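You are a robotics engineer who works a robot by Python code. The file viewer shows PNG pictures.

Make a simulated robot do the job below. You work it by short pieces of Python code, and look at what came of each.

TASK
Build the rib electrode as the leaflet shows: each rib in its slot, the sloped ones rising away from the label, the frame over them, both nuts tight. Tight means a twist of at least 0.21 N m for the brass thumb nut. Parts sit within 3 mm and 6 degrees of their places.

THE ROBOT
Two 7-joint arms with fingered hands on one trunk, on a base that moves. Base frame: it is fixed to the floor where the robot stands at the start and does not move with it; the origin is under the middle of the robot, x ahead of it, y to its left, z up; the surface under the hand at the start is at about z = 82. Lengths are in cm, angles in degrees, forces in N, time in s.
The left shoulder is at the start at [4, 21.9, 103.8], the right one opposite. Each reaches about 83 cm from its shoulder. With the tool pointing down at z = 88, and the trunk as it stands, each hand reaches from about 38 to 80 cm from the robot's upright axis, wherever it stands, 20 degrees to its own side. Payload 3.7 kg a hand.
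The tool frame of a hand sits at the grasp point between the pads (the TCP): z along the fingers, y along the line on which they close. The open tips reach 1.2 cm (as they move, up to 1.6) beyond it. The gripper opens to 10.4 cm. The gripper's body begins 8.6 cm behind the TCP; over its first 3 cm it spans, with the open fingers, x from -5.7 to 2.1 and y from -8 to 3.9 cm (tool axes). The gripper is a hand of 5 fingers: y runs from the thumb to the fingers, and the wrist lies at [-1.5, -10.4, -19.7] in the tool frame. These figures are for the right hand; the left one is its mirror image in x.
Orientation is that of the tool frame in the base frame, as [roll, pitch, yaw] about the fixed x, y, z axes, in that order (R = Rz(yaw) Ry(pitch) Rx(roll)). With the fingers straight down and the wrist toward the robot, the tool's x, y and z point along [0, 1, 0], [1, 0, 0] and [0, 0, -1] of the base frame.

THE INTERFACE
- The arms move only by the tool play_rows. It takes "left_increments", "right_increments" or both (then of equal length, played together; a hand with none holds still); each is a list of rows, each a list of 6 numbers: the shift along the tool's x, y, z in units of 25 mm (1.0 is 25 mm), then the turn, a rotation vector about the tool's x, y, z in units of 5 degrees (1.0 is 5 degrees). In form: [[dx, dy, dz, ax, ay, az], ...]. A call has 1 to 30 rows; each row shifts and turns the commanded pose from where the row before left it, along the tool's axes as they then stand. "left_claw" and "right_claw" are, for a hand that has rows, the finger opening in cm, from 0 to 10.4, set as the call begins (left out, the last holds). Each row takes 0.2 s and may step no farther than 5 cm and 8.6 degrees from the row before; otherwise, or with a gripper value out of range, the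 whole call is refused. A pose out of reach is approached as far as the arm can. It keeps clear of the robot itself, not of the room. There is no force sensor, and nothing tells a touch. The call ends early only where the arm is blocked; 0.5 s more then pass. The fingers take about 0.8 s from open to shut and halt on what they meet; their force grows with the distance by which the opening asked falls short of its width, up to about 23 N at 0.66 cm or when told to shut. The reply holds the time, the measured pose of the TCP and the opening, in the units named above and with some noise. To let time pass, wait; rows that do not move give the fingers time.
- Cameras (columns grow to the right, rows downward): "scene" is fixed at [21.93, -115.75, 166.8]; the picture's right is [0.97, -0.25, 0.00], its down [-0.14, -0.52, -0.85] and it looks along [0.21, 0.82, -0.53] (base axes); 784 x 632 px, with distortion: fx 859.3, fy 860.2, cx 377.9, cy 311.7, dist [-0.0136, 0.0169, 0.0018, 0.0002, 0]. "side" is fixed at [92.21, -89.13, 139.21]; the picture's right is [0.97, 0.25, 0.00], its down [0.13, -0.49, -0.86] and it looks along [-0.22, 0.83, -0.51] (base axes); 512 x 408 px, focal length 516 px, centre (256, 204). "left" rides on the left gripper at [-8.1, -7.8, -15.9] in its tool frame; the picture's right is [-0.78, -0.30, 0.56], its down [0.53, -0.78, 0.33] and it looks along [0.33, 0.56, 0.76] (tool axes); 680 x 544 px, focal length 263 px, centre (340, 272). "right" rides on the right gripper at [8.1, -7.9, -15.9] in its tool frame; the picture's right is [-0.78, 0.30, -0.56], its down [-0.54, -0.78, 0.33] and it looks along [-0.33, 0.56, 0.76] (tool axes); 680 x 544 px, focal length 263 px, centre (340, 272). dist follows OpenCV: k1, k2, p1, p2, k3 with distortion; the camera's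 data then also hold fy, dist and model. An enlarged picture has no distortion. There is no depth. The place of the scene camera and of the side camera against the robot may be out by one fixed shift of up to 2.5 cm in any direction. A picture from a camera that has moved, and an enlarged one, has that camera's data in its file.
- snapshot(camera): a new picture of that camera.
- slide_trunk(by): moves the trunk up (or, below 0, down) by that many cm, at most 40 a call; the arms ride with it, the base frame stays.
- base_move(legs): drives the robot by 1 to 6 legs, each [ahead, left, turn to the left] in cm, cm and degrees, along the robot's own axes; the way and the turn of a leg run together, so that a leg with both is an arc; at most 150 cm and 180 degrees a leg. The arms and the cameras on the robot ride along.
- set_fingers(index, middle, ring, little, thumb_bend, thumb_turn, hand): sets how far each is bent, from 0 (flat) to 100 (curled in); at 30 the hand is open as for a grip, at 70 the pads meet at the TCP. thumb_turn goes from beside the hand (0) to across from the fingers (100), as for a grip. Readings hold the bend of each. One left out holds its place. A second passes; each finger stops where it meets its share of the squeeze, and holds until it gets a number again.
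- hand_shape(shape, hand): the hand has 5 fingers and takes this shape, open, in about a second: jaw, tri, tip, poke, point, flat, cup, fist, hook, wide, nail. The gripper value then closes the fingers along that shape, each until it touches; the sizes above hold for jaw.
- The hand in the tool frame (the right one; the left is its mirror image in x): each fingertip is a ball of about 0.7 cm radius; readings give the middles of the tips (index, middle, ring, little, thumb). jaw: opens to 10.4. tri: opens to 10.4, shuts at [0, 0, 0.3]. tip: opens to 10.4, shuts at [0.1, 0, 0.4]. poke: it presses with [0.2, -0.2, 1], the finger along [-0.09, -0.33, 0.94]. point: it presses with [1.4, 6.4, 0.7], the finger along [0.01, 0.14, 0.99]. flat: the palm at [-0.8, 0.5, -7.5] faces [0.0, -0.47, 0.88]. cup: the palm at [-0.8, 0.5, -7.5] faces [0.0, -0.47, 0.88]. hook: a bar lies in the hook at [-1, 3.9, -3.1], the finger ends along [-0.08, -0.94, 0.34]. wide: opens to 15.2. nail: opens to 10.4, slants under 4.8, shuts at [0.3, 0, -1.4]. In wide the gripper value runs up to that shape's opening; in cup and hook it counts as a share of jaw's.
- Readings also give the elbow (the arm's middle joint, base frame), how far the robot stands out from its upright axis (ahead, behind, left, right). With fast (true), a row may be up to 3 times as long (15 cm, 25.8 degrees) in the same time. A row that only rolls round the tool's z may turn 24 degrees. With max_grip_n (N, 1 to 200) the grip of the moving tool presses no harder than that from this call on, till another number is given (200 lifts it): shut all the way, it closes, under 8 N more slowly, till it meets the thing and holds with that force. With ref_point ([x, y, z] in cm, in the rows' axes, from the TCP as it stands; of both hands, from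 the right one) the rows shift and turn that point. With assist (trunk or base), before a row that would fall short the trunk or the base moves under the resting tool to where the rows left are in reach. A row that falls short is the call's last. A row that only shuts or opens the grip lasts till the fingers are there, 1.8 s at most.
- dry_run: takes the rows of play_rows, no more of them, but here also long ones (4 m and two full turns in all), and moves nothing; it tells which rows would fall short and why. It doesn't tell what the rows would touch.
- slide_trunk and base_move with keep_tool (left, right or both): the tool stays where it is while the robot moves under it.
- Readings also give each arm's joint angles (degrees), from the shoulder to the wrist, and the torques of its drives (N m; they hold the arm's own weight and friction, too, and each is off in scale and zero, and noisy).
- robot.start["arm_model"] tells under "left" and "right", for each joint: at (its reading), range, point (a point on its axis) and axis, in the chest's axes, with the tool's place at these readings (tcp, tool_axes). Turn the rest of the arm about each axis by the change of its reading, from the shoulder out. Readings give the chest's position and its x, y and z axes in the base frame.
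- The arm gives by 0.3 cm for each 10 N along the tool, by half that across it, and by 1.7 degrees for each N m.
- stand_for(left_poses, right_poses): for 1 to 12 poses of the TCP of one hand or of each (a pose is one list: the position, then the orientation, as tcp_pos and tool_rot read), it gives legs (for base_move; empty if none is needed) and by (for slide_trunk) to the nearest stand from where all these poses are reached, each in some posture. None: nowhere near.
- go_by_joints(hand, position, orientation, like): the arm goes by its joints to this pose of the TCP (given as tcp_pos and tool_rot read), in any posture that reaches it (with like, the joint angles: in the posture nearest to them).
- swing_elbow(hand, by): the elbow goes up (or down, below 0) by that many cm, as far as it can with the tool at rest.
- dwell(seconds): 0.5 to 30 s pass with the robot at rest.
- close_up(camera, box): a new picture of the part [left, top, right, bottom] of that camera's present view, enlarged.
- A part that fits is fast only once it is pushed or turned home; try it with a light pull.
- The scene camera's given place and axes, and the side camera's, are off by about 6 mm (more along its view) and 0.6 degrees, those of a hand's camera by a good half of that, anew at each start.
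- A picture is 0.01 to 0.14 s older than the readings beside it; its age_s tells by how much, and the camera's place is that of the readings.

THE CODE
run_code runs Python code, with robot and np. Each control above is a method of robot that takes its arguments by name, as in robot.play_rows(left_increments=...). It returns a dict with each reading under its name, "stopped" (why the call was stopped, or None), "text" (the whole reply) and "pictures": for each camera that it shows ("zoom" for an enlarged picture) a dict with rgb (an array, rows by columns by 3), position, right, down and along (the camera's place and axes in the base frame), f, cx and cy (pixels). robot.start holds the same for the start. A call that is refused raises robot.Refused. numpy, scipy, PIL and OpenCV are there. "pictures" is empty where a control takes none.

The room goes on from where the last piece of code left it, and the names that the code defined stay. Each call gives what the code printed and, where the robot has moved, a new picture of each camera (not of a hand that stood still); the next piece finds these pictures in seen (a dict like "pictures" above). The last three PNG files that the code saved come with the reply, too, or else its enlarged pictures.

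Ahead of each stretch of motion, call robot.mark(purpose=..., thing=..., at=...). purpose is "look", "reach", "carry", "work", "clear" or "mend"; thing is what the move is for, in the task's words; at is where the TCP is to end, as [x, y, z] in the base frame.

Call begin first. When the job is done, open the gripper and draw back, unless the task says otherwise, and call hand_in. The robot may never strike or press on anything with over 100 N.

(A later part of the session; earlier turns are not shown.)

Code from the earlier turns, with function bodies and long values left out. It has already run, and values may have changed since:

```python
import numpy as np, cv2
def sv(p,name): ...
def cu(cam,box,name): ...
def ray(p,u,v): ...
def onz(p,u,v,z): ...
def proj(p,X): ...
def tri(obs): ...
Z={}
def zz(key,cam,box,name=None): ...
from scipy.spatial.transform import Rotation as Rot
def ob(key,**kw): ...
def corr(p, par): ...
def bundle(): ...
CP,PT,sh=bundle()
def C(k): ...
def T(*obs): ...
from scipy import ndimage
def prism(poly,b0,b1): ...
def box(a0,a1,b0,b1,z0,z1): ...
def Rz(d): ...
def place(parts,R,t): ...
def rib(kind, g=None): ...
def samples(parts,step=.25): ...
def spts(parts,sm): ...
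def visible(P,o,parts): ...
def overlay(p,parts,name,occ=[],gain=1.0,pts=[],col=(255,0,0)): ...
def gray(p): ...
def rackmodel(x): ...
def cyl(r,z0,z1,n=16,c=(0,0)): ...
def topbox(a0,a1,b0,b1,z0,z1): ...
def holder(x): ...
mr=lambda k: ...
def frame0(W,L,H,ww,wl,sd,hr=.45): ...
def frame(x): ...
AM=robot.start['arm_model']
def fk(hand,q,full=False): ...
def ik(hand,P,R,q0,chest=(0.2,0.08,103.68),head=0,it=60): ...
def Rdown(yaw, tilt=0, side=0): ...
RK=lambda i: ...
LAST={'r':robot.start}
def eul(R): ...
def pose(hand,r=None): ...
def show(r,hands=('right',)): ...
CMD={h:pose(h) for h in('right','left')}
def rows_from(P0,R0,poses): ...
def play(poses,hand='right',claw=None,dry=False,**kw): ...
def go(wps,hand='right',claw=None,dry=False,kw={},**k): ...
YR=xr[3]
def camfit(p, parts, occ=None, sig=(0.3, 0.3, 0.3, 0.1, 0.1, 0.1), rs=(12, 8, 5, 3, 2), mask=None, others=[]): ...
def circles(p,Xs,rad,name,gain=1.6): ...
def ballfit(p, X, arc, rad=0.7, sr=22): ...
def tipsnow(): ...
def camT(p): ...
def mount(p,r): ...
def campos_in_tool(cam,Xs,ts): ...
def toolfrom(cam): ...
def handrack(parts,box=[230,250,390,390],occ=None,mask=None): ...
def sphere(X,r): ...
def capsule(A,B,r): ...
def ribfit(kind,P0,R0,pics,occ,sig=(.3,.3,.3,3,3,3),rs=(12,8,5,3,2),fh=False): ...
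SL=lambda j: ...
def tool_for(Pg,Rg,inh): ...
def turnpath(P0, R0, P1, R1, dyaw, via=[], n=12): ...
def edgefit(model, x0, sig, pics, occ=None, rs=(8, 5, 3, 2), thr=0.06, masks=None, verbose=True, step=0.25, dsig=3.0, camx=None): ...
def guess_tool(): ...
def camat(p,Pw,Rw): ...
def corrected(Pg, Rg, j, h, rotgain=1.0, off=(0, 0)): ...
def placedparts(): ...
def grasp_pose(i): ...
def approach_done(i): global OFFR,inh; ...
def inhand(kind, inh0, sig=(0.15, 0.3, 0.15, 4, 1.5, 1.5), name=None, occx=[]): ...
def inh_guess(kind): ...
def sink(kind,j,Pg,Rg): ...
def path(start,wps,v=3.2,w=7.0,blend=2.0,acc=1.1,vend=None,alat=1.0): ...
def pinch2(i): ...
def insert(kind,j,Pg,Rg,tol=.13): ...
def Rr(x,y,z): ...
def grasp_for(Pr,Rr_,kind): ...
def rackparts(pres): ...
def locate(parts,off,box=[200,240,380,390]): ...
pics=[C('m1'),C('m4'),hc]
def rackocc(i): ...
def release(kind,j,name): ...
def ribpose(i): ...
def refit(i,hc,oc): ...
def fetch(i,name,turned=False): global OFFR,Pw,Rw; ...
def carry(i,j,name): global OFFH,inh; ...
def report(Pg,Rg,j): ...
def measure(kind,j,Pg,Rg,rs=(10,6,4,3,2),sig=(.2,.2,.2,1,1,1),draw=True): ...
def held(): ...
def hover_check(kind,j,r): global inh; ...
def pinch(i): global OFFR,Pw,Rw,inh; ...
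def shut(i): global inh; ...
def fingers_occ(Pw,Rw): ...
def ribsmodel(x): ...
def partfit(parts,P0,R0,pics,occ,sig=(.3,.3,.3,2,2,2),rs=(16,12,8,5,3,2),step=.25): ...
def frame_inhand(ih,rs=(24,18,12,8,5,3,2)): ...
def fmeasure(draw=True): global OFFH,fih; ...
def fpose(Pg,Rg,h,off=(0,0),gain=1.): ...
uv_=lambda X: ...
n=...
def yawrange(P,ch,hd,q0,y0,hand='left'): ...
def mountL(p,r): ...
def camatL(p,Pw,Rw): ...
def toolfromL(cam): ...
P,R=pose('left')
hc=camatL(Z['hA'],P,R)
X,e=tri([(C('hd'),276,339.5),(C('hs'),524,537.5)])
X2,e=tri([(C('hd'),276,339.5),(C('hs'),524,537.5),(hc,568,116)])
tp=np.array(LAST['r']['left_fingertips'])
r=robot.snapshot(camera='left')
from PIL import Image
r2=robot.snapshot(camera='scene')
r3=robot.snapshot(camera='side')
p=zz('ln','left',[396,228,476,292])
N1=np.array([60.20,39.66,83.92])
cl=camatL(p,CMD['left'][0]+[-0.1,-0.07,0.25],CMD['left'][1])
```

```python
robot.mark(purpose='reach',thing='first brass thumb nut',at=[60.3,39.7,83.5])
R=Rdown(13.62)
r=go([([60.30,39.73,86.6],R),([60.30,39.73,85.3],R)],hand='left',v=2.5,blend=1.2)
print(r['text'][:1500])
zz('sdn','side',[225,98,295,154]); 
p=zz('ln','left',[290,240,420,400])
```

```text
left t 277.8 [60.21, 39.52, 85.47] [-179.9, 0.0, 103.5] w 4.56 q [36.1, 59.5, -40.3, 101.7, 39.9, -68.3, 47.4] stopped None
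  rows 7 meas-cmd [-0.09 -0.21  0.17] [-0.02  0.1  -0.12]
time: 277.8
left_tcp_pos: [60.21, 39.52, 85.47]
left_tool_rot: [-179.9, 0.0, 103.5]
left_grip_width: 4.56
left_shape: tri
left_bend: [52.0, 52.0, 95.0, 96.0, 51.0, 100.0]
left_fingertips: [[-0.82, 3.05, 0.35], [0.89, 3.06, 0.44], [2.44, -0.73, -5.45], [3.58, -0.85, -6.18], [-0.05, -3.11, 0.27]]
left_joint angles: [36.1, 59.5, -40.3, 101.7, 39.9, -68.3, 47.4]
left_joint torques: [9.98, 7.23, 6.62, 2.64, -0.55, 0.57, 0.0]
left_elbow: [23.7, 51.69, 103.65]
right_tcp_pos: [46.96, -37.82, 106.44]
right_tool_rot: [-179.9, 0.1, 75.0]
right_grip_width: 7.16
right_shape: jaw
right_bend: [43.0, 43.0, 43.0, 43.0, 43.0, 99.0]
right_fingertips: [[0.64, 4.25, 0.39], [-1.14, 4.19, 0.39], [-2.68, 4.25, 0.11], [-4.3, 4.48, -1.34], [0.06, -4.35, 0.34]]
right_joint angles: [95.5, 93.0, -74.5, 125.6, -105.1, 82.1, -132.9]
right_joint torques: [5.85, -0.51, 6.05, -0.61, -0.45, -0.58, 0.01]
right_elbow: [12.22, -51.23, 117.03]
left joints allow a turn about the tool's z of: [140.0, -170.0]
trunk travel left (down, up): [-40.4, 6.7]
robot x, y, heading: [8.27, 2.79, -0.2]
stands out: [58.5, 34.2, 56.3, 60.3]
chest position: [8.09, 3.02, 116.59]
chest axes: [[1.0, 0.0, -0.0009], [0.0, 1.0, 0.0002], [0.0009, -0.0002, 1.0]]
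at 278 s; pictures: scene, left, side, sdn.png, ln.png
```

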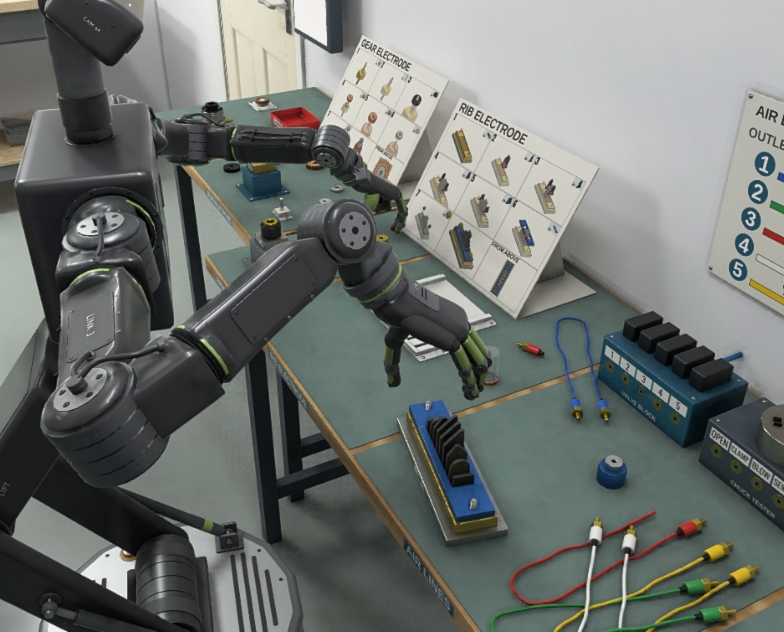

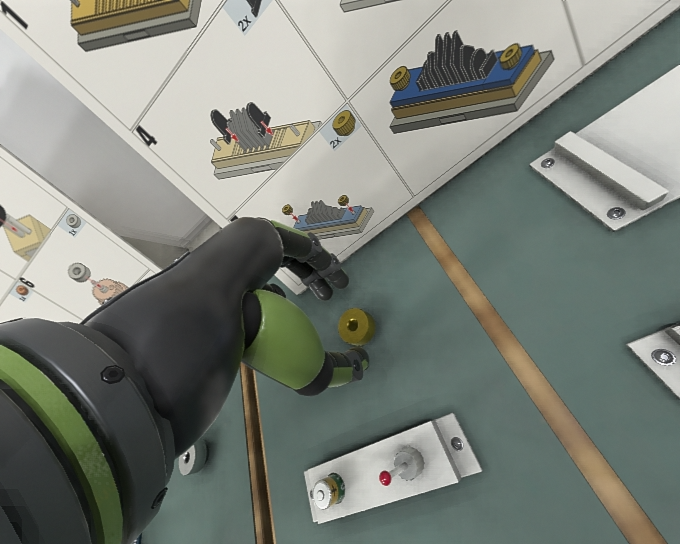

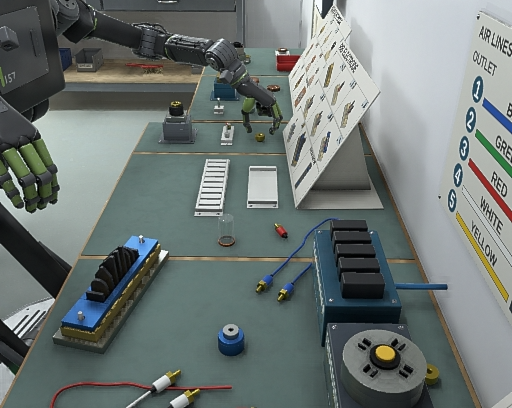

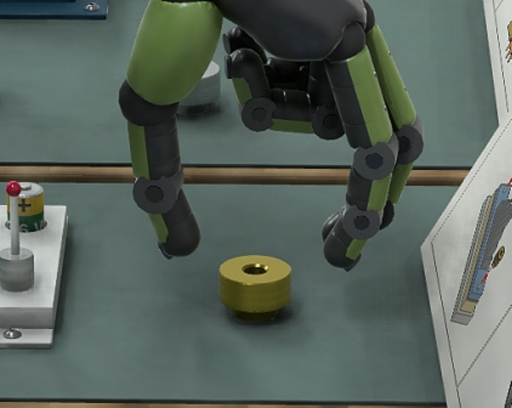

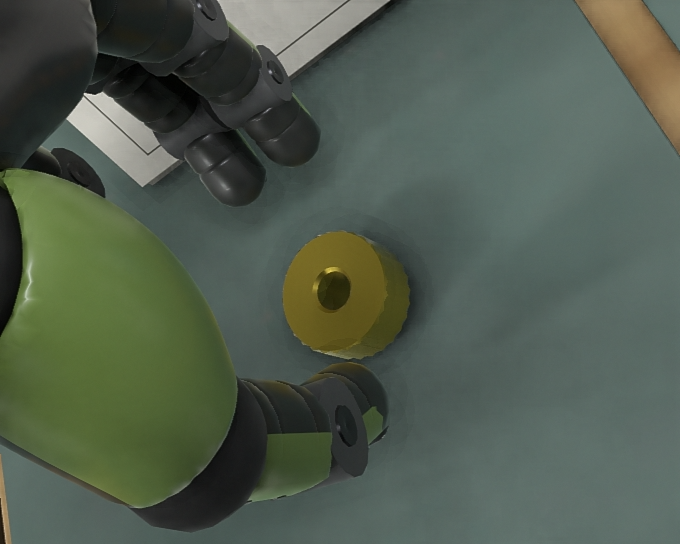

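```python
P=np.array([60.21,39.62,85.52]); R=CMD['left'][1]
cl=camatL(Z['ln'],P,R)
X=onz(cl,333,290,83.92); print(X, R.T@(X-P))
print(onz(C('sdn'),255,268,83.92))
tips=np.array(r['left_fingertips'])
for t in tips: print(proj(cl,P+R@t), proj(C('sdn'),P+R@t))
```

```text
[60.15 39.77 83.92] [ 0.16 -0.03  1.6 ]
[60.16 39.71 83.92]
[295.62 143.52] [336.34 247.41]
[242.16 181.45] [336.12 232.04]
[ 29.19 315.67] [237.42  69.84]
[-48.9  346.12] [234.65  40.84]
[357.   412.29] [173.69 236.6 ]
at 278 s; pictures: none, as the robot has not moved
```

```python
R=Rdown(13.62)
r=go([([60.27,39.83,83.47],R)],hand='left',v=1.2)
r=play([CMD['left']],hand='left',claw=0,max_grip_n=14)
print(r['left_fingertips'],r['left_bend'],r['left_joint torques'])
zz('sdn','side',[235,112,285,152]); 
p=zz('ln','left',[300,270,390,360])
```

```text
left t 278.8 [60.27, 39.69, 83.6] [-179.9, 0.1, 103.4] w 4.56 q [34.5, 58.8, -40.8, 100.3, 38.5, -65.9, 47.6] stopped None
  rows 3 meas-cmd [ 0.   -0.14  0.13] [-0.12  0.07 -0.22]
left t 280.5 [60.22, 39.69, 83.6] [-179.9, 0.0, 103.4] w 2.34 q [34.4, 58.9, -40.8, 100.4, 38.4, -65.9, 47.7] stopped None
  rows 1 meas-cmd [-0.05 -0.14  0.13] [-0.02  0.1  -0.22]
[[-0.86, 1.43, 0.39], [0.99, 1.53, 0.31], [2.46, -0.66, -5.62], [3.58, -0.85, -6.18], [0.01, -2.3, 0.31]] [64.0, 64.0, 95.0, 96.0, 58.0, 100.0] [9.99, 7.49, 6.73, 2.85, -0.52, 0.46, 0.06]
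at 280 s; pictures: scene, left, side, sdn.png, ln.png
```

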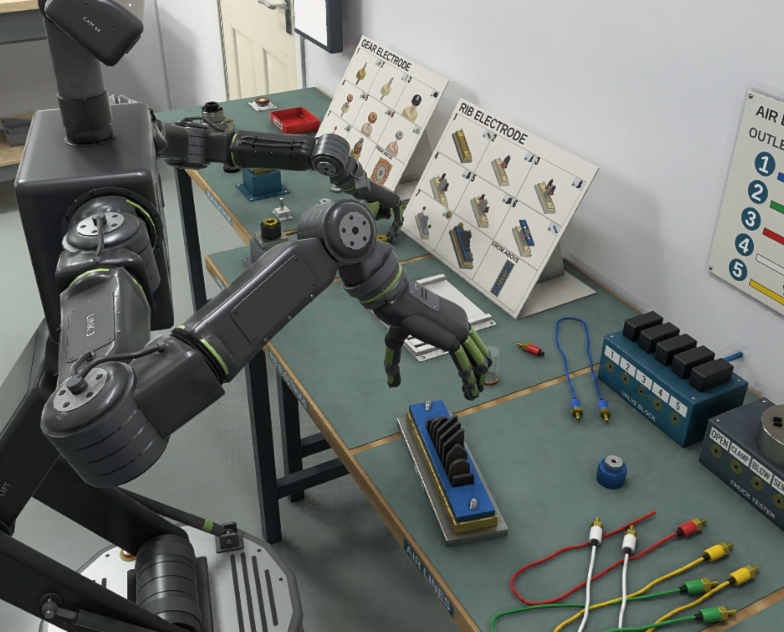

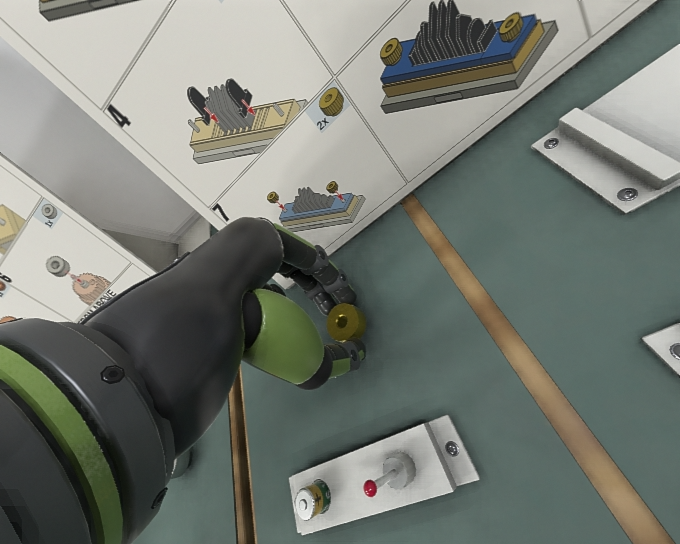

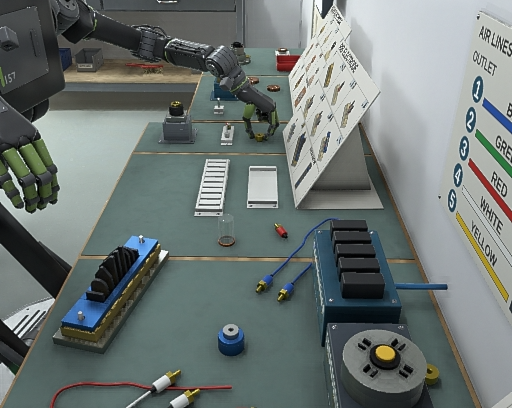

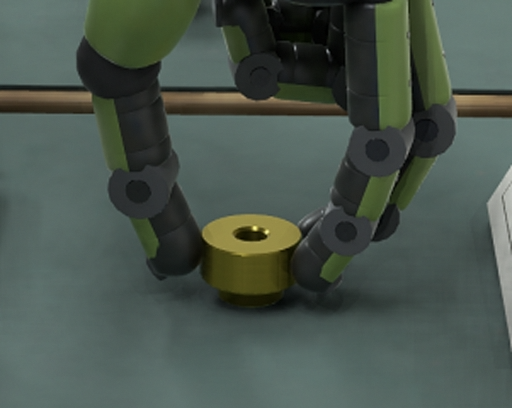

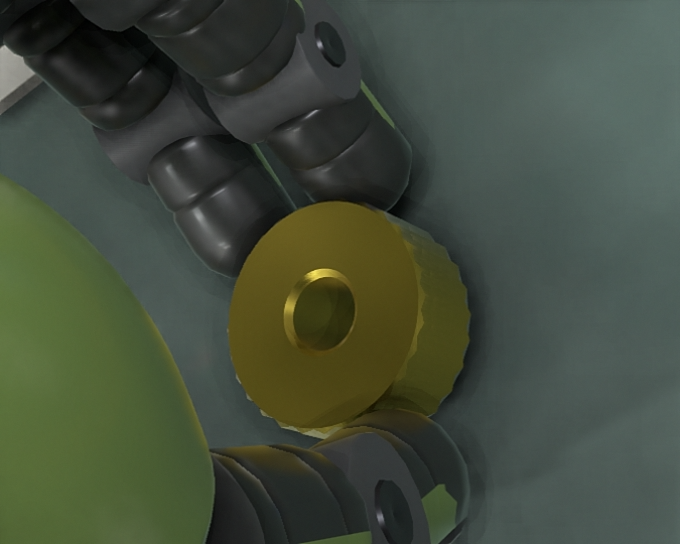

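```python
rr=robot.snapshot(camera='right'); Image.fromarray(rr['pictures']['right']['rgb']).save('r.png')
print(AM['right']['range'])
ch=np.array([8.09,3.02,116.59])
q0=[95.5, 93.0, -74.5, 125.6, -105.1, 82.1, -132.9]
for P,yw,tl in (([42,-20,103],10,0),([44,-16,100],20,-10),([46,-14,100],25,-25),([48,-12,100],30,-35),([44,-14,97],30,-20)):
    Pw=np.array(P,float)+[8.27,2.79,0]; q=q0
    for Pp,Rp in path(CMD['right'],[(Pw,Rdown(yw,tl))]): q,e,ea,el=ik('right',Pp,Rp,q,chest=ch,it=15)
    print(P,yw,tl,np.round(q),round(e,2),el-[8.27,2.79,0])
print([k for k in Z.keys()])
```

```text
[[-66.0, 170.0], [-23.0, 147.0], [-147.0, 147.0], [2.0, 144.0], [-164.0, 164.0], [-115.0, 115.0], [-172.0, 172.0]]
[42, -20, 103] 10 0 [ 100.   64.  -87.  131. -111.   76. -120.] 0.0 [ 19.01 -49.41 119.4 ]
[44, -16, 100] 20 -10 [  89.   63.  -87.  133. -128.   64. -121.] 0.0 [ 19.95 -49.   116.5 ]
[46, -14, 100] 25 -25 [  66.   64.  -70.  135. -148.   54. -122.] 0.0 [ 18.18 -49.39 110.85]
[48, -12, 100] 30 -35 [  37.   55.  -43.  132. -154.   47. -138.] 0.0 [ 16.3  -46.97 102.07]
[44, -14, 97] 30 -20 [  68.   66.  -76.  135. -143.   50. -127.] 0.0 [ 17.44 -49.9  111.53]
['s_rack', 'd_rack', 'r_rack', 'l_rack1', 'l_rack2', 'r_rack2', 's_valve', 'd_valve', 'r_valve', 'Hs', 'Hd', 'Hr', 'Sscene', 'Sright', 'Sleft', 'Sside', 's_rib', 'd_rib', 'r_rib', 'Hs2', 'Hd2', 'Hr2', 'n2', 'n1', 'n1s', 'h1', 'h2', 'h3', 'r2_rack', 'r2_hold', 'l2_rack', 'r2_fr', 'l2_nut', 'r3_rack', 'r3_all', 'hA', 'hB', 'hC', 'hs', 'hd', 'hI', 'm1', 'm2', 'm3', 'm4', 'n1r', 'Rnow', 'g1', 'g2', 'g3', 'd2', 'hd2', 'sdn', 'ln', 'scn']
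at 280 s; pictures: r.png
```

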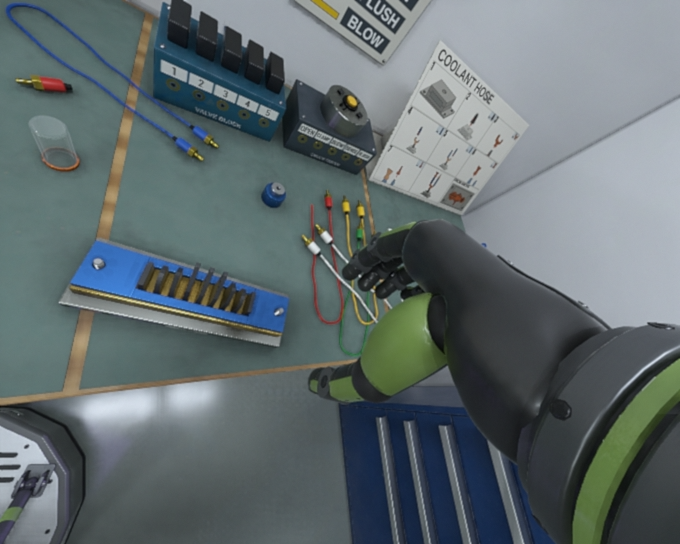

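```python
Image.fromarray(Z['Sright']['rgb']).save('a.png')
pr=rr['pictures']['right']
for (u,v) in ((381,418),(409,422),(445,426),(494,445),(341,404),(465,408)):
    d=pr['along']+np.array(pr['right'])*(u-pr['cx'])/pr['f']+np.array(pr['down'])*(v-pr['cy'])/pr['f']
    o=np.array(pr['position']); vv=np.array([-0.235,0.972,0])
    t=(-113-o@vv)/(d@vv); X=o+t*d; print((u,v),uv_(X),X[2])
zz('rc','right',[370,180,560,332])
```

```text
(381, 418) [  11.78 -113.01   34.1 ] 34.097391234782194
(409, 422) [  11.71 -113.01   48.51] 48.513883413294394
(445, 426) [  11.96 -113.01   63.15] 63.1488112830144
(494, 445) [   8.99 -113.     77.22] 77.22246734135544
(341, 404) [  15.47 -113.01    6.97] 6.965046418493273
(465, 408) [  17.4  -113.01   71.39] 71.38607951055991
at 280 s; pictures: a.png, rc.png
```

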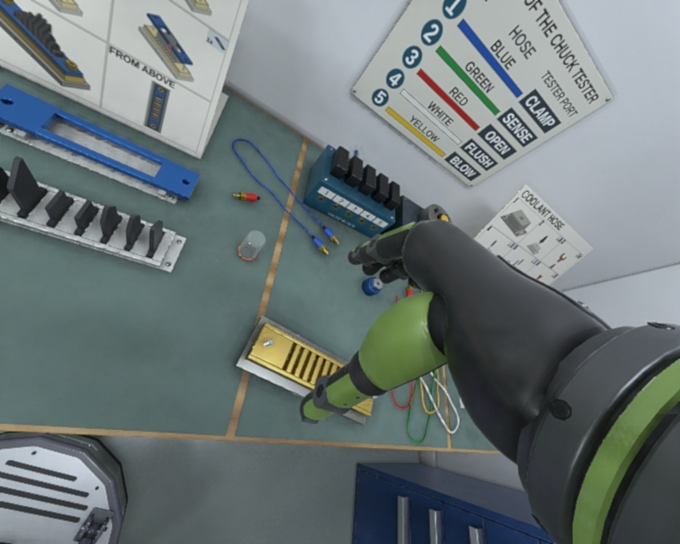

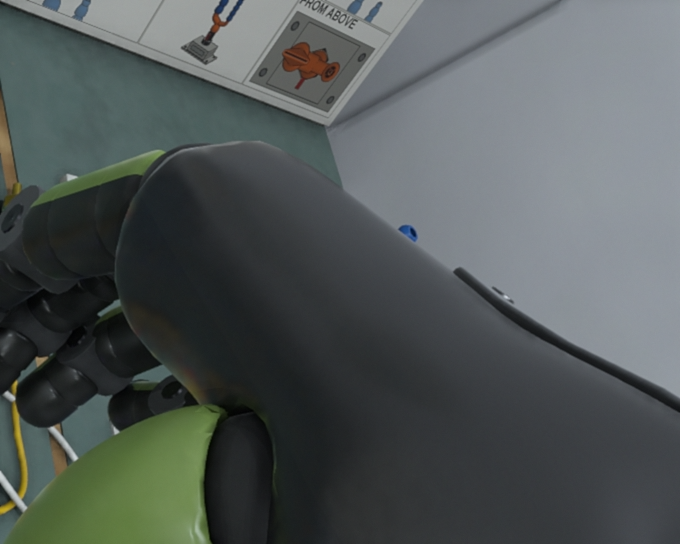

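```python
def play2(pl,pr_,dry=False,**kw):
    n=max(len(pl),len(pr_)); pl=pl+[pl[-1]]*(n-len(pl)); pr_=pr_+[pr_[-1]]*(n-len(pr_))
    a=dict(left_increments=rows_from(*CMD['left'],pl),right_increments=rows_from(*CMD['right'],pr_))
    if dry:
        r=robot.dry_run(**a); print(n,r['text'][:900]); return r
    r=robot.play_rows(**a,**kw); LAST['r']=r
    if r['stopped']:
        print('STOPPED',r['stopped']); CMD['left']=pose('left',r); CMD['right']=pose('right',r); show(r,('left','right')); raise RuntimeError
    CMD['left']=pl[-1]; CMD['right']=pr_[-1]; show(r,('left','right')); return r
A=np.array
wr=[(A([33,-47,97.]),Rdown(-25,0)),(A([27,-44,80.]),Rdown(-15,0)),(A([26,-34,68.]),Rdown(0,0))]
pr_=path(CMD['right'],wr,v=4,blend=8)
q=q0
for Pp,Rp in pr_:
    q,e,ea,el=ik('right',Pp,Rp,q,chest=ch,it=15); print(np.round(Pp),np.round(uv_(Pp)[0]),np.round(q),round(e,2),np.round(el-[8.27,2.79,0]))
pl=path(CMD['left'],[(A([60.27,39.83,90.]),Rdown(13.62)),(A([55,41,98.]),Rdown(30))],v=3,blend=4)
_=play2(pl,pr_,dry=True)
```

```text
[ 46. -38. 106.] 36.0 [  92.   94.  -73.  126. -106.   80. -133.] 0.0 [  3. -54. 117.]
[ 45. -39. 105.] 35.0 [  89.   98.  -72.  128. -106.   78. -133.] 0.0 [  1. -53. 117.]
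[ 43. -41. 103.] 32.0 [  84.  104.  -71.  130. -106.   73. -133.] 0.0 [ -2. -53. 118.]
[ 40. -42. 102.] 29.0 [  79.  112.  -71.  133. -107.   66. -134.] 0.0 [ -6. -52. 119.]
[ 37. -44. 100.] 26.0 [  73.  120.  -73.  134. -108.   57. -135.] 0.0 [-10. -50. 121.]
[ 35. -46.  98.] 23.0 [  68.  127.  -77.  135. -110.   48. -135.] 0.0 [-12. -48. 124.]
[ 33. -46.  95.] 21.0 [  62.  130.  -81.  136. -115.   39. -133.] 0.0 [-13. -47. 126.]
[ 31. -46.  92.] 20.0 [  59.  130.  -88.  136. -125.   32. -127.] 0.0 [-13. -47. 126.]
[ 30. -46.  89.] 18.0 [  65.  129. -100.  135. -136.   29. -125.] 0.0 [-13. -48. 124.]
[ 29. -45.  85.] 17.0 [  75.  129. -114.  134. -143.   29. -129.] 0.0 [-15. -48. 121.]
[ 28. -44.  81.] 17.0 [  86.  131. -127.  132. -148.   28. -134.] 0.0 [-16. -47. 117.]
[ 27. -42.  78.] 16.0 [  95.  133. -138.  130. -151.   28. -139.] 0.0 [-17. -46. 113.]
[ 27. -40.  75.] 16.0 [ 104.  136. -146.  128. -154.   28. -146.] 1.62 [-17. -45. 110.]
[ 26. -37.  72.] 17.0 [ 109.  139. -146.  127. -156.   27. -153.] 7.74 [-18. -43. 107.]
[ 26. -36.  70.] 17.0 [ 112.  143. -146.  126. -157.   27. -158.] 11.46 [-18. -42. 106.]
[ 26. -34.  69.] 17.0 [ 114.  145. -146.  125. -157.   27. -162.] 13.52 [-19. -41. 105.]
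[ 26. -34.  68.] 17.0 [ 114.  145. -146.  125. -157.   27. -164.] 14.28 [-19. -41. 105.]
17 right hand would fall short: row 14, 15, 16, 17 (row 14: joint 2, 3 at its end (1 is at the shoulder); short by 3.0 cm and 3.0 degrees; another posture of the arm reaches the last pose; with assist the robot looks for a place from which the rows are in reach)
left fingertips at the last pose, as now bent (base frame): [[56.5, 40.8, 97.8], [55.7, 42.4, 97.9], [53.0, 42.7, 103.7], [52.4, 43.6, 104.3], [52.9, 39.7, 97.8]]
right fingertips at the last pose, as now bent (base frame): [[29.9, -33.3, 68.0], [29.9, -35.0, 68.0], [29.9, -36.6, 68.3], [30.2, -38.2, 69.7], [21.4, -33.9, 68.2]]
at 280 s; pictures: scene, side
```

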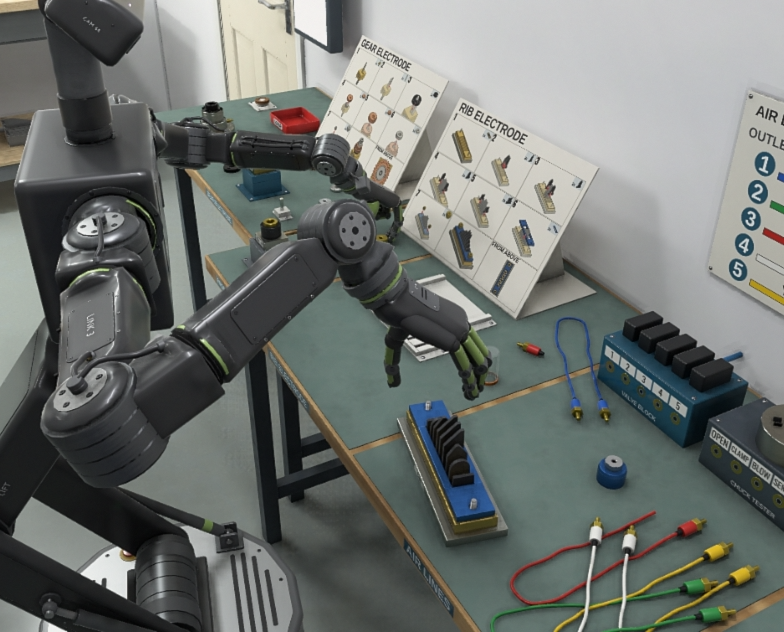

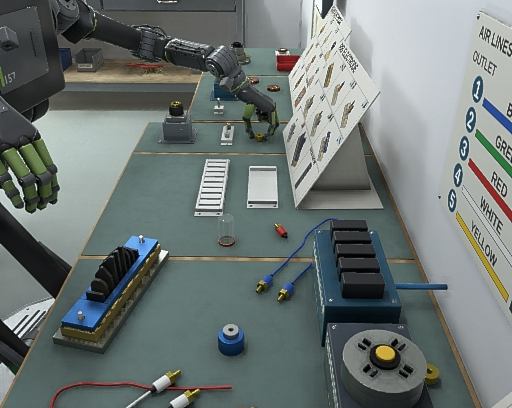

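```python
Bm=Rz(YR)
def rel2uv(p,base_uv,hd):
    w=Rz(hd-YR)@np.array([p[0],p[1],0]); return np.round([base_uv[0]+w[0],base_uv[1]+w[1],p[2]])
o=np.array(pr['position']); d=pr['along']+np.array(pr['right'])*(484-pr['cx'])/pr['f']+np.array(pr['down'])*(246-pr['cy'])/pr['f']
print('blue tip ray',[np.round(uv_(o+t*d)).tolist() for t in (40,50,60,70,80)])
for P,yw,tl,sd in (([38,-2,100],60,-45,0),([36,0,100],65,-50,20),([36,0,100],65,-50,-20),([40,-4,101],50,-45,-30),([38,0,102],60,-40,-40),([38,2,102],70,-40,0)):
    Pw=np.array(P,float)+[8.27,2.79,0]; q=q0
    pp=path(CMD['right'],[(Pw,Rdown(yw,tl,sd))],v=4,w=8)
    for Pp,Rp in pp: q,e,ea,el=ik('right',Pp,Rp,q,chest=ch,it=15)
    el=el-[8.27,2.79,0]
    print(P,yw,tl,sd,len(pp),np.round(q),round(e,2),np.round(el),'C: hand',rel2uv(P,(15,-61.6),-30),'elbow',rel2uv(el,(15,-61.6),-30))
```

```text
blue tip ray [[48.0, -77.0, 105.0], [51.0, -87.0, 101.0], [55.0, -97.0, 97.0], [59.0, -107.0, 93.0], [62.0, -117.0, 88.0]]
[38, -2, 100] 60 -45 0 15 [  42.   58.  -60.  135. -146.   18. -150.] 0.0 [ 16. -48. 104.] C: hand [ 41. -89. 100.] elbow [  -6. -108.  104.]
[36, 0, 100] 65 -50 20 16 [  13.   13.   -8.  119.  -89.   70. -171.] 2.92 [ 13. -29.  87.] C: hand [ 41. -86. 100.] elbow [  4. -91.  87.]
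[36, 0, 100] 65 -50 -20 15 [   8.   36.  -37.  143. -163.   34. -171.] 0.73 [  9. -40.  91.] C: hand [ 41. -86. 100.] elbow [ -6. -96.  91.]
[40, -4, 101] 50 -45 -30 13 [ 135.  -22. -146.  143. -163.  103.  -13.] 6.64 [ 25.  -9. 136.] C: hand [ 41. -92. 101.] elbow [ 27. -85. 136.]
[38, 0, 102] 60 -40 -40 14 [ 138.  -22. -146.  143. -163.  100.  -30.] 2.95 [ 24.  -9. 137.] C: hand [ 43. -88. 102.] elbow [ 27. -85. 137.]
[38, 2, 102] 70 -40 0 15 [  79.   53.  -92.  130. -138.   12. -143.] 0.0 [ 24. -46. 113.] C: hand [ 44. -86. 102.] elbow [   1. -111.  113.]
at 280 s; pictures: none, as the robot has not moved
```

```python
robot.mark(purpose='carry',thing='first brass thumb nut',at=[52.7,-19.2,91])
pr_=path(CMD['right'],[(A([51.3,-15.2,107.]),Rdown(15,-10))],v=4,w=8)
pl=path(CMD['left'],[(A([60.27,39.83,90.]),Rdown(13.62)),(A([53,44,98.]),Rdown(45))],v=3,blend=4)
d=play2(pl,pr_,dry=True)
if 'short' not in d['text']:
    r=play2(pl,pr_); print(r['left_fingertips'],r['stands out'],r['right_elbow'],r['left_elbow'])
    p=zz('ln','left',[300,270,390,360])
```

```text
10 every row is in reach
left fingertips at the last pose, as now bent (base frame): [[54.5, 44.2, 97.7], [53.3, 45.6, 97.8], [50.6, 45.2, 103.7], [49.8, 45.9, 104.3], [51.3, 42.3, 97.8]]
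right fingertips at the last pose, as now bent (base frame): [[55.1, -13.4, 107.6], [55.6, -15.0, 107.7], [55.9, -16.6, 107.9], [56.4, -18.1, 109.4], [47.2, -16.1, 106.3]]
left t 283.6 [52.9, 43.93, 98.27] [-180.0, 0.2, 135.0] w 1.89 q [41.8, 68.2, -31.0, 118.6, 43.6, -102.0, 75.0] stopped None
right t 283.6 [51.2, -15.2, 107.36] [170.3, 0.3, 104.9] w 7.16 q [91.5, 63.9, -72.6, 134.4, -115.4, 76.7, -122.6] stopped None
[[-0.86, 1.43, 0.39], [0.89, 1.29, 0.45], [2.55, -0.42, -6.59], [3.68, -0.65, -7.04], [0.09, -2.1, 0.39]] [49.9, 33.8, 58.7, 56.1] [27.62, -46.32, 118.27] [21.82, 54.15, 108.72]
at 284 s; pictures: scene, right, left, side, ln.png
```

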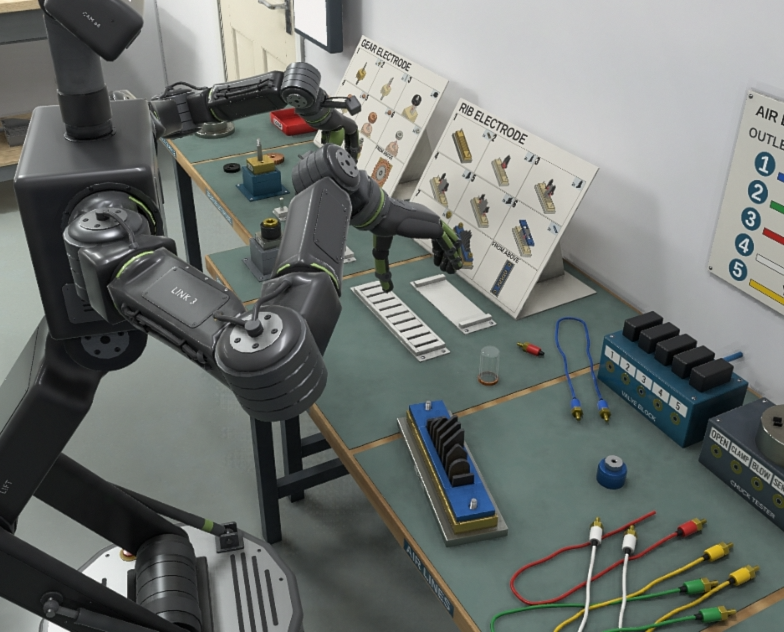

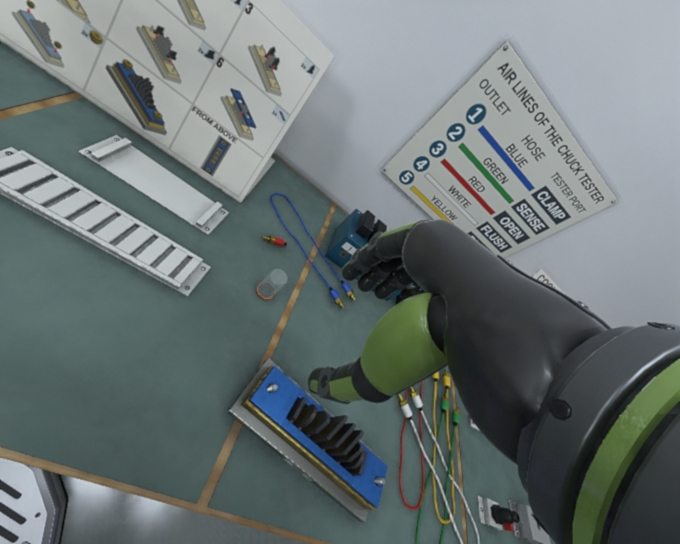

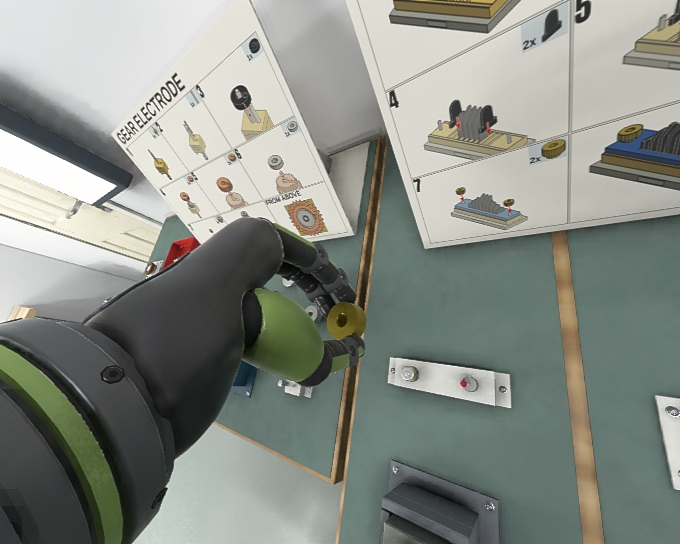

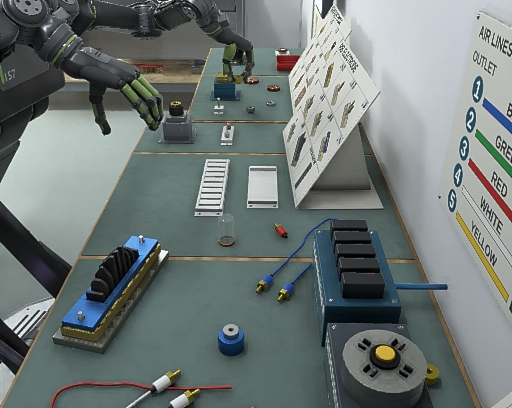

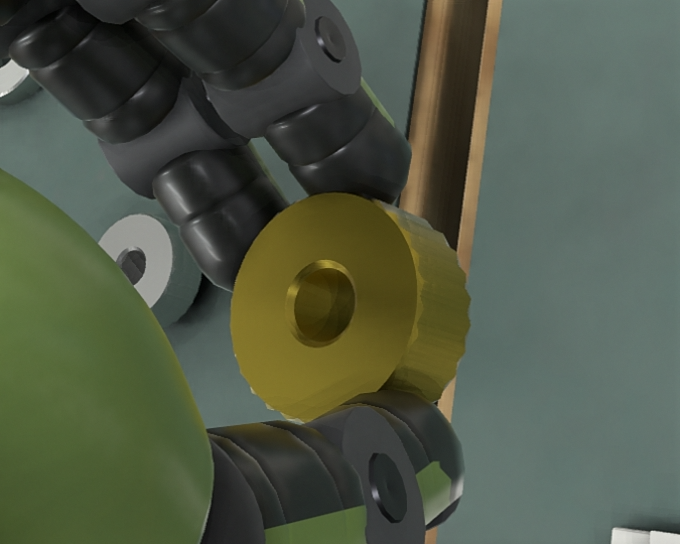

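```python
def leg_to(cur,tgt):
    th=np.radians(tgt[2]-cur[2]); d=(Rz(-cur[2])@A([tgt[0]-cur[0],tgt[1]-cur[1],0]))[:2]
    V=np.eye(2) if abs(th)<1e-4 else A([[np.sin(th),-(1-np.cos(th))],[1-np.cos(th),np.sin(th)]])/th
    return list(np.round(np.linalg.solve(V,d),2))+[round(tgt[2]-cur[2],2)]
def drive(legs,**kw):
    b0=LAST['r']['robot x, y, heading']
    r=robot.base_move(legs=[[float(x) for x in l] for l in legs],**kw); LAST['r']=r
    b1=r['robot x, y, heading']; Rr=Rz(b1[2]-b0[2])
    for h in ('left','right'):
        P,R=CMD[h]; CMD[h]=(A([b1[0],b1[1],0])+Rr@(P-[b0[0],b0[1],0]),Rr@R)
        Pm,Rm=pose(h,r); print(h,'meas-cmd',Pm-CMD[h][0],np.degrees(Rot.from_matrix(Rm@CMD[h][1].T).as_rotvec()))
    print(b1,r['stopped'],r['chest position']); show(r,('left','right')); return r
cur=LAST['r']['robot x, y, heading']; lg=leg_to(cur,(0.79,-54.3,-30)); print(cur,lg)
r=drive([lg])
```

```text
[8.27, 2.79, -0.2] [np.float64(7.74), np.float64(-57.72), -29.8]
left meas-cmd [ 0.25 -0.57  0.04] [-0.17 -0.15 -0.2 ]
right meas-cmd [ 0.06 -0.26  0.41] [-0.12  0.34 -0.5 ]
[0.57, -54.27, -29.7] None [0.86, -54.26, 117.13]
left t 287.5 [60.04, -41.0, 98.04] [179.9, 0.2, 105.3] w 1.91 q [41.8, 68.2, -31.0, 118.6, 43.6, -102.0, 75.0] stopped None
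right t 287.5 [29.22, -91.38, 107.41] [170.3, 0.2, 75.0] w 7.16 q [91.5, 63.8, -72.6, 134.3, -115.4, 76.7, -122.7] stopped None
at 287 s; pictures: scene, right, left, side
```

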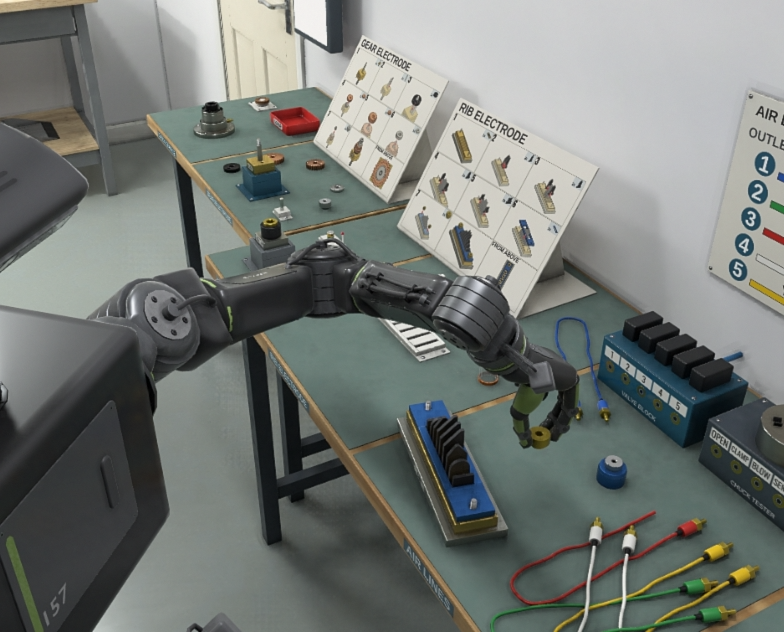

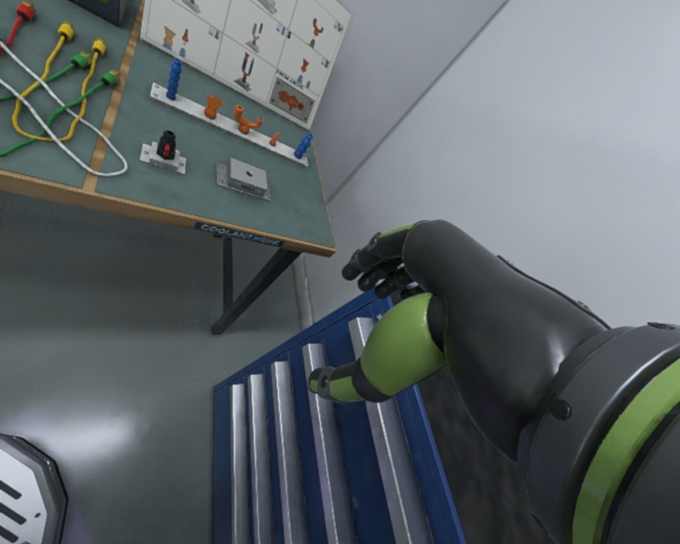

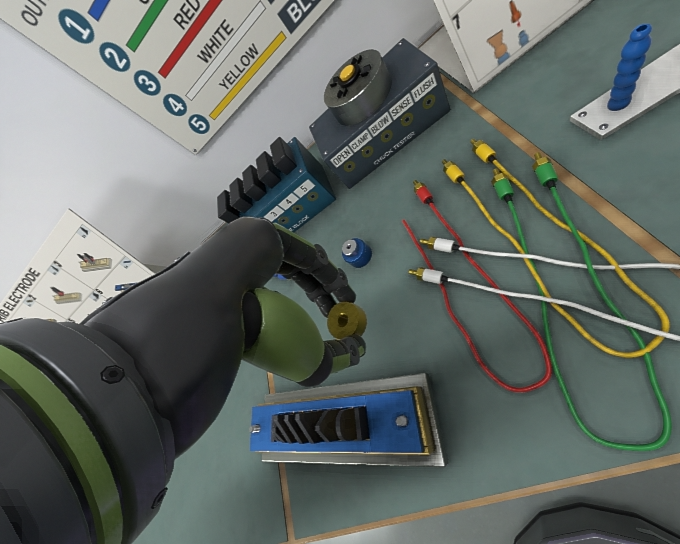

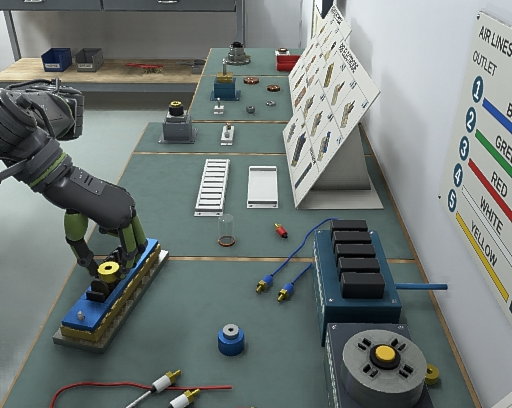

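```python
CMD['left']=(A([60.04,-41.0,98.04]),Rdown(15.3)); CMD['right']=(A([29.22,-91.38,107.41]),Rdown(-15,-10))
pr=seen['right']
for (u,v) in ((410,385),(440,470),(462,540),(383,295)):
    d=pr['along']+np.array(pr['right'])*(u-pr['cx'])/pr['f']+np.array(pr['down'])*(v-pr['cy'])/pr['f']
    o=np.array(pr['position']); vv=np.array([-0.235,0.972,0])
    t=(-116-o@vv)/(d@vv); X=o+t*d; print((u,v),uv_(X))
zz('sdn','side',[84,254,134,294]); 
p=zz('ln','left',[312,292,382,348])
zz('scn','scene',[510,412,570,460])
```

```text
(410, 385) [   1.58 -116.     96.06]
(440, 470) [  -8.3  -116.     96.82]
(462, 540) [ -14.76 -115.99   96.96]
(383, 295) [  15.41 -116.01   95.92]
at 287 s; pictures: sdn.png, ln.png, scn.png
```

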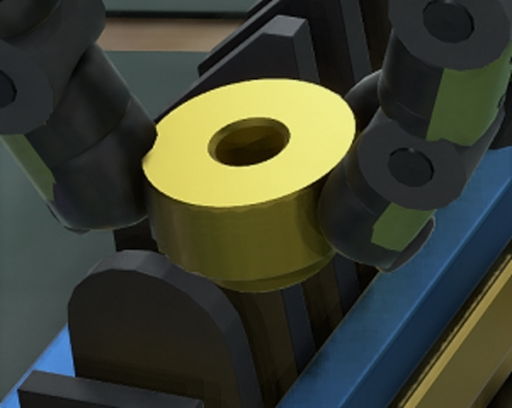

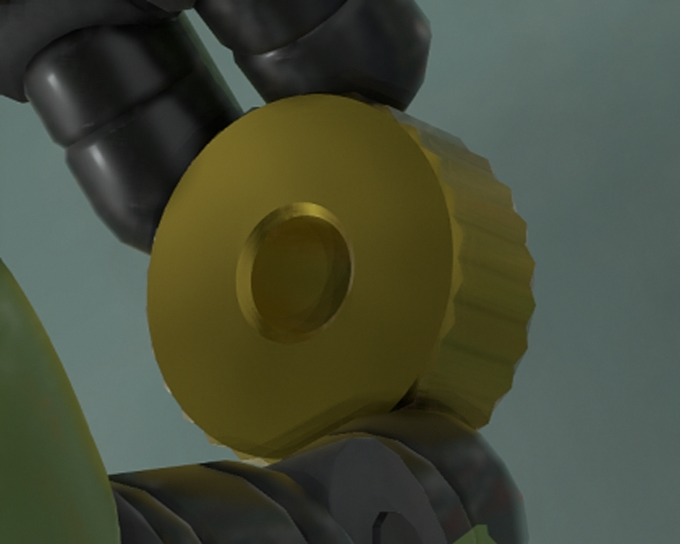

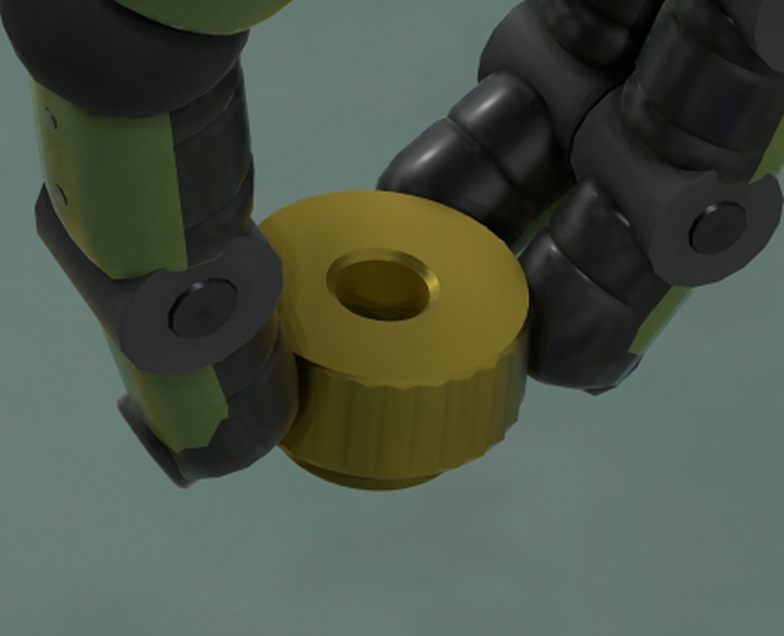

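```python
from scipy.optimize import least_squares
def ring(X,n,rad,m=90):
    a=np.cross(n,[1,0,0]); a/=np.linalg.norm(a); b=np.cross(n,a); t=np.arange(m)*2*np.pi/m
    return X+rad*(np.outer(np.cos(t),a)+np.outer(np.sin(t),b)), -np.outer(np.sin(t),a)+np.outer(np.cos(t),b)
def nvec(x): n=A([x[0],x[1],1.]); return n/np.linalg.norm(n)
def ringfit(pics,X0,t0=(0,0),rads=(1.30,0.47),rs=(30,18,10,6,4),fixr=False,shift=True,thr=.03,sigt=.3):
    # x: X(3), tilt(2), radii(2), per-picture pixel shift
    n_=len(pics); x=np.r_[X0,t0,rads,np.zeros(2*n_)].astype(float); x0=x.copy()
    sg=np.r_[[.5]*3,[sigt]*2,[.001 if fixr else .05]*2,[(10 if shift else .01)]*(2*n_)]
    G=[gray(p) for p in pics]
    for r in rs:
        M=[]
        for ip,p in enumerate(pics):
            for k in (0,1):
                P,D=ring(x[:3],nvec(x[3:5]),x[5+k]); uv=proj(p,P); tn=proj(p,P+1e-3*D)-uv; uv=uv+x[7+2*ip:9+2*ip]
                tn/=np.linalg.norm(tn,axis=1)[:,None]; nr=np.c_[-tn[:,1],tn[:,0]]
                rr_=min(r,8) if k==1 else r
                s=np.arange(-rr_,rr_+.1,.5); prof=0
                for j in (-2,0,2):
                    q=uv[:,None]+nr[:,None]*s[None,:,None]+j*tn[:,None]
                    prof=prof+np.stack([ndimage.map_coordinates(G[ip][...,c],[q[...,1],q[...,0]],order=1,mode='nearest') for c in range(3)],-1)/3
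                gr=np.linalg.norm(prof[:,4:]-prof[:,:-4],axis=-1); ss=s[2:-2]
                b=(gr*np.exp(-.5*(ss/rr_)**2)).argmax(1); g=gr[np.arange(len(b)),b]; ok=(g>thr)&(b>0)&(b<len(ss)-1)
                if k==1 and r>10: ok&=False
                M.append((ip,k,np.where(ok)[0],(uv+nr*ss[b][:,None])[ok],nr[ok]))
        def res(x):
            e=[((proj(pics[ip],ring(x[:3],nvec(x[3:5]),x[5+k])[0][i])+x[7+2*ip:9+2*ip]-q)*n).sum(1)*(1 if k==0 else .5) for ip,k,i,q,n in M]
            return np.concatenate(e)
        c=max(1,r/5)
        f=lambda x:np.r_[(lambda e:np.sign(e)*c*np.sqrt(np.log1p((e/c)**2)))(res(x))/3,(x-x0)/sg]
        x=least_squares(f,x,x_scale=sg).x
    ringfit.x=x; ringfit.med=np.median(abs(res(x)))
    return x[:3],nvec(x[3:5]),x[5:7],x[7:]
def ringshow(pics,names):
    x=ringfit.x
    for ip,(p,nm) in enumerate(zip(pics,names)):
        im=(255*(p['rgb']/255.)**(1/1.4)).astype(np.uint8)
        for k in (0,1):
            for u,v in proj(p,ring(x[:3],nvec(x[3:5]),x[5+k],200)[0])+x[7+2*ip:9+2*ip]:
                if 0<=u<im.shape[1]-1 and 0<=v<im.shape[0]-1: im[int(round(v)),int(round(u))]=(255,0,0)
        Image.fromarray(im).save(nm)
P,R=CMD['left']
X0=T(('sdn',249,141),('scn',383,284)); print(X0, R.T@(X0-P))
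pics=[C('sdn'),C('scn')]
X,n,rad,sh=ringfit(pics,X0,(-.12,-.03)); print(X,n,rad,sh,ringfit.med,'tool',R.T@(X-P),R.T@n)
ringshow(pics,['a.png','b.png'])
cl=camatL(Z['ln'],A([0,0,0.]),Rdown(0)); Xh=onz(cl,294,272,-(R.T@(X-P))[2])
Xh,nh,radh,sh=ringfit([cl],Xh,(Rdown(0)@R.T@n)[:2],rad,fixr=True,shift=False); print('hand cam',Rdown(0).T@Xh,Rdown(0).T@nh,ringfit.med); ringshow([cl],['c.png'])
```

```text
Traceback (most recent call last):
  File "code109", line 44, in <module>
    X0=T(('sdn',249,141),('scn',383,284)); print(X0, R.T@(X0-P))
                                                          ~~^~
ValueError: setting an array element with a sequence. The requested array has an inhomogeneous shape after 1 dimensions. The detected shape was (2,) + inhomogeneous part.
at 287 s; pictures: none, as the robot has not moved
```

```python
X0=T(('sdn',249,141),('scn',383,284)); print(X0); X0=X0[0]; print(R.T@(X0-P))
pics=[C('sdn'),C('scn')]
X,n,rad,sh=ringfit(pics,X0,(-.12,-.03)); print(X,n,rad,sh,ringfit.med,'tool',R.T@(X-P),R.T@n)
ringshow(pics,['a.png','b.png'])
cl=camatL(Z['ln'],A([0,0,0.]),Rdown(0)); Xh=onz(cl,294,272,-(R.T@(X-P))[2])
Xh,nh,radh,sh=ringfit([cl],Xh,(Rdown(0)@R.T@n)[:2],rad,fixr=True,shift=False); print('hand cam',Rdown(0).T@Xh,Rdown(0).T@nh,ringfit.med); ringshow([cl],['c.png'])
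```

```text
(array([ 59.81, -41.49,  98.46]), [0.02, 0.02])
[-0.41 -0.35 -0.42]
[ 59.8  -41.5   98.46] [-0.01  0.    1.  ] [1.35 0.52] [ 1.18 -1.6  -0.79  0.98] 0.10249031970599515 tool [-0.42 -0.36 -0.42] [ 0.   -0.01 -1.  ]
hand cam [-0.07 -0.08 -0.26] [-0.   -0.01 -1.  ] 0.2700443547985275
at 287 s; pictures: a.png, b.png, c.png
```

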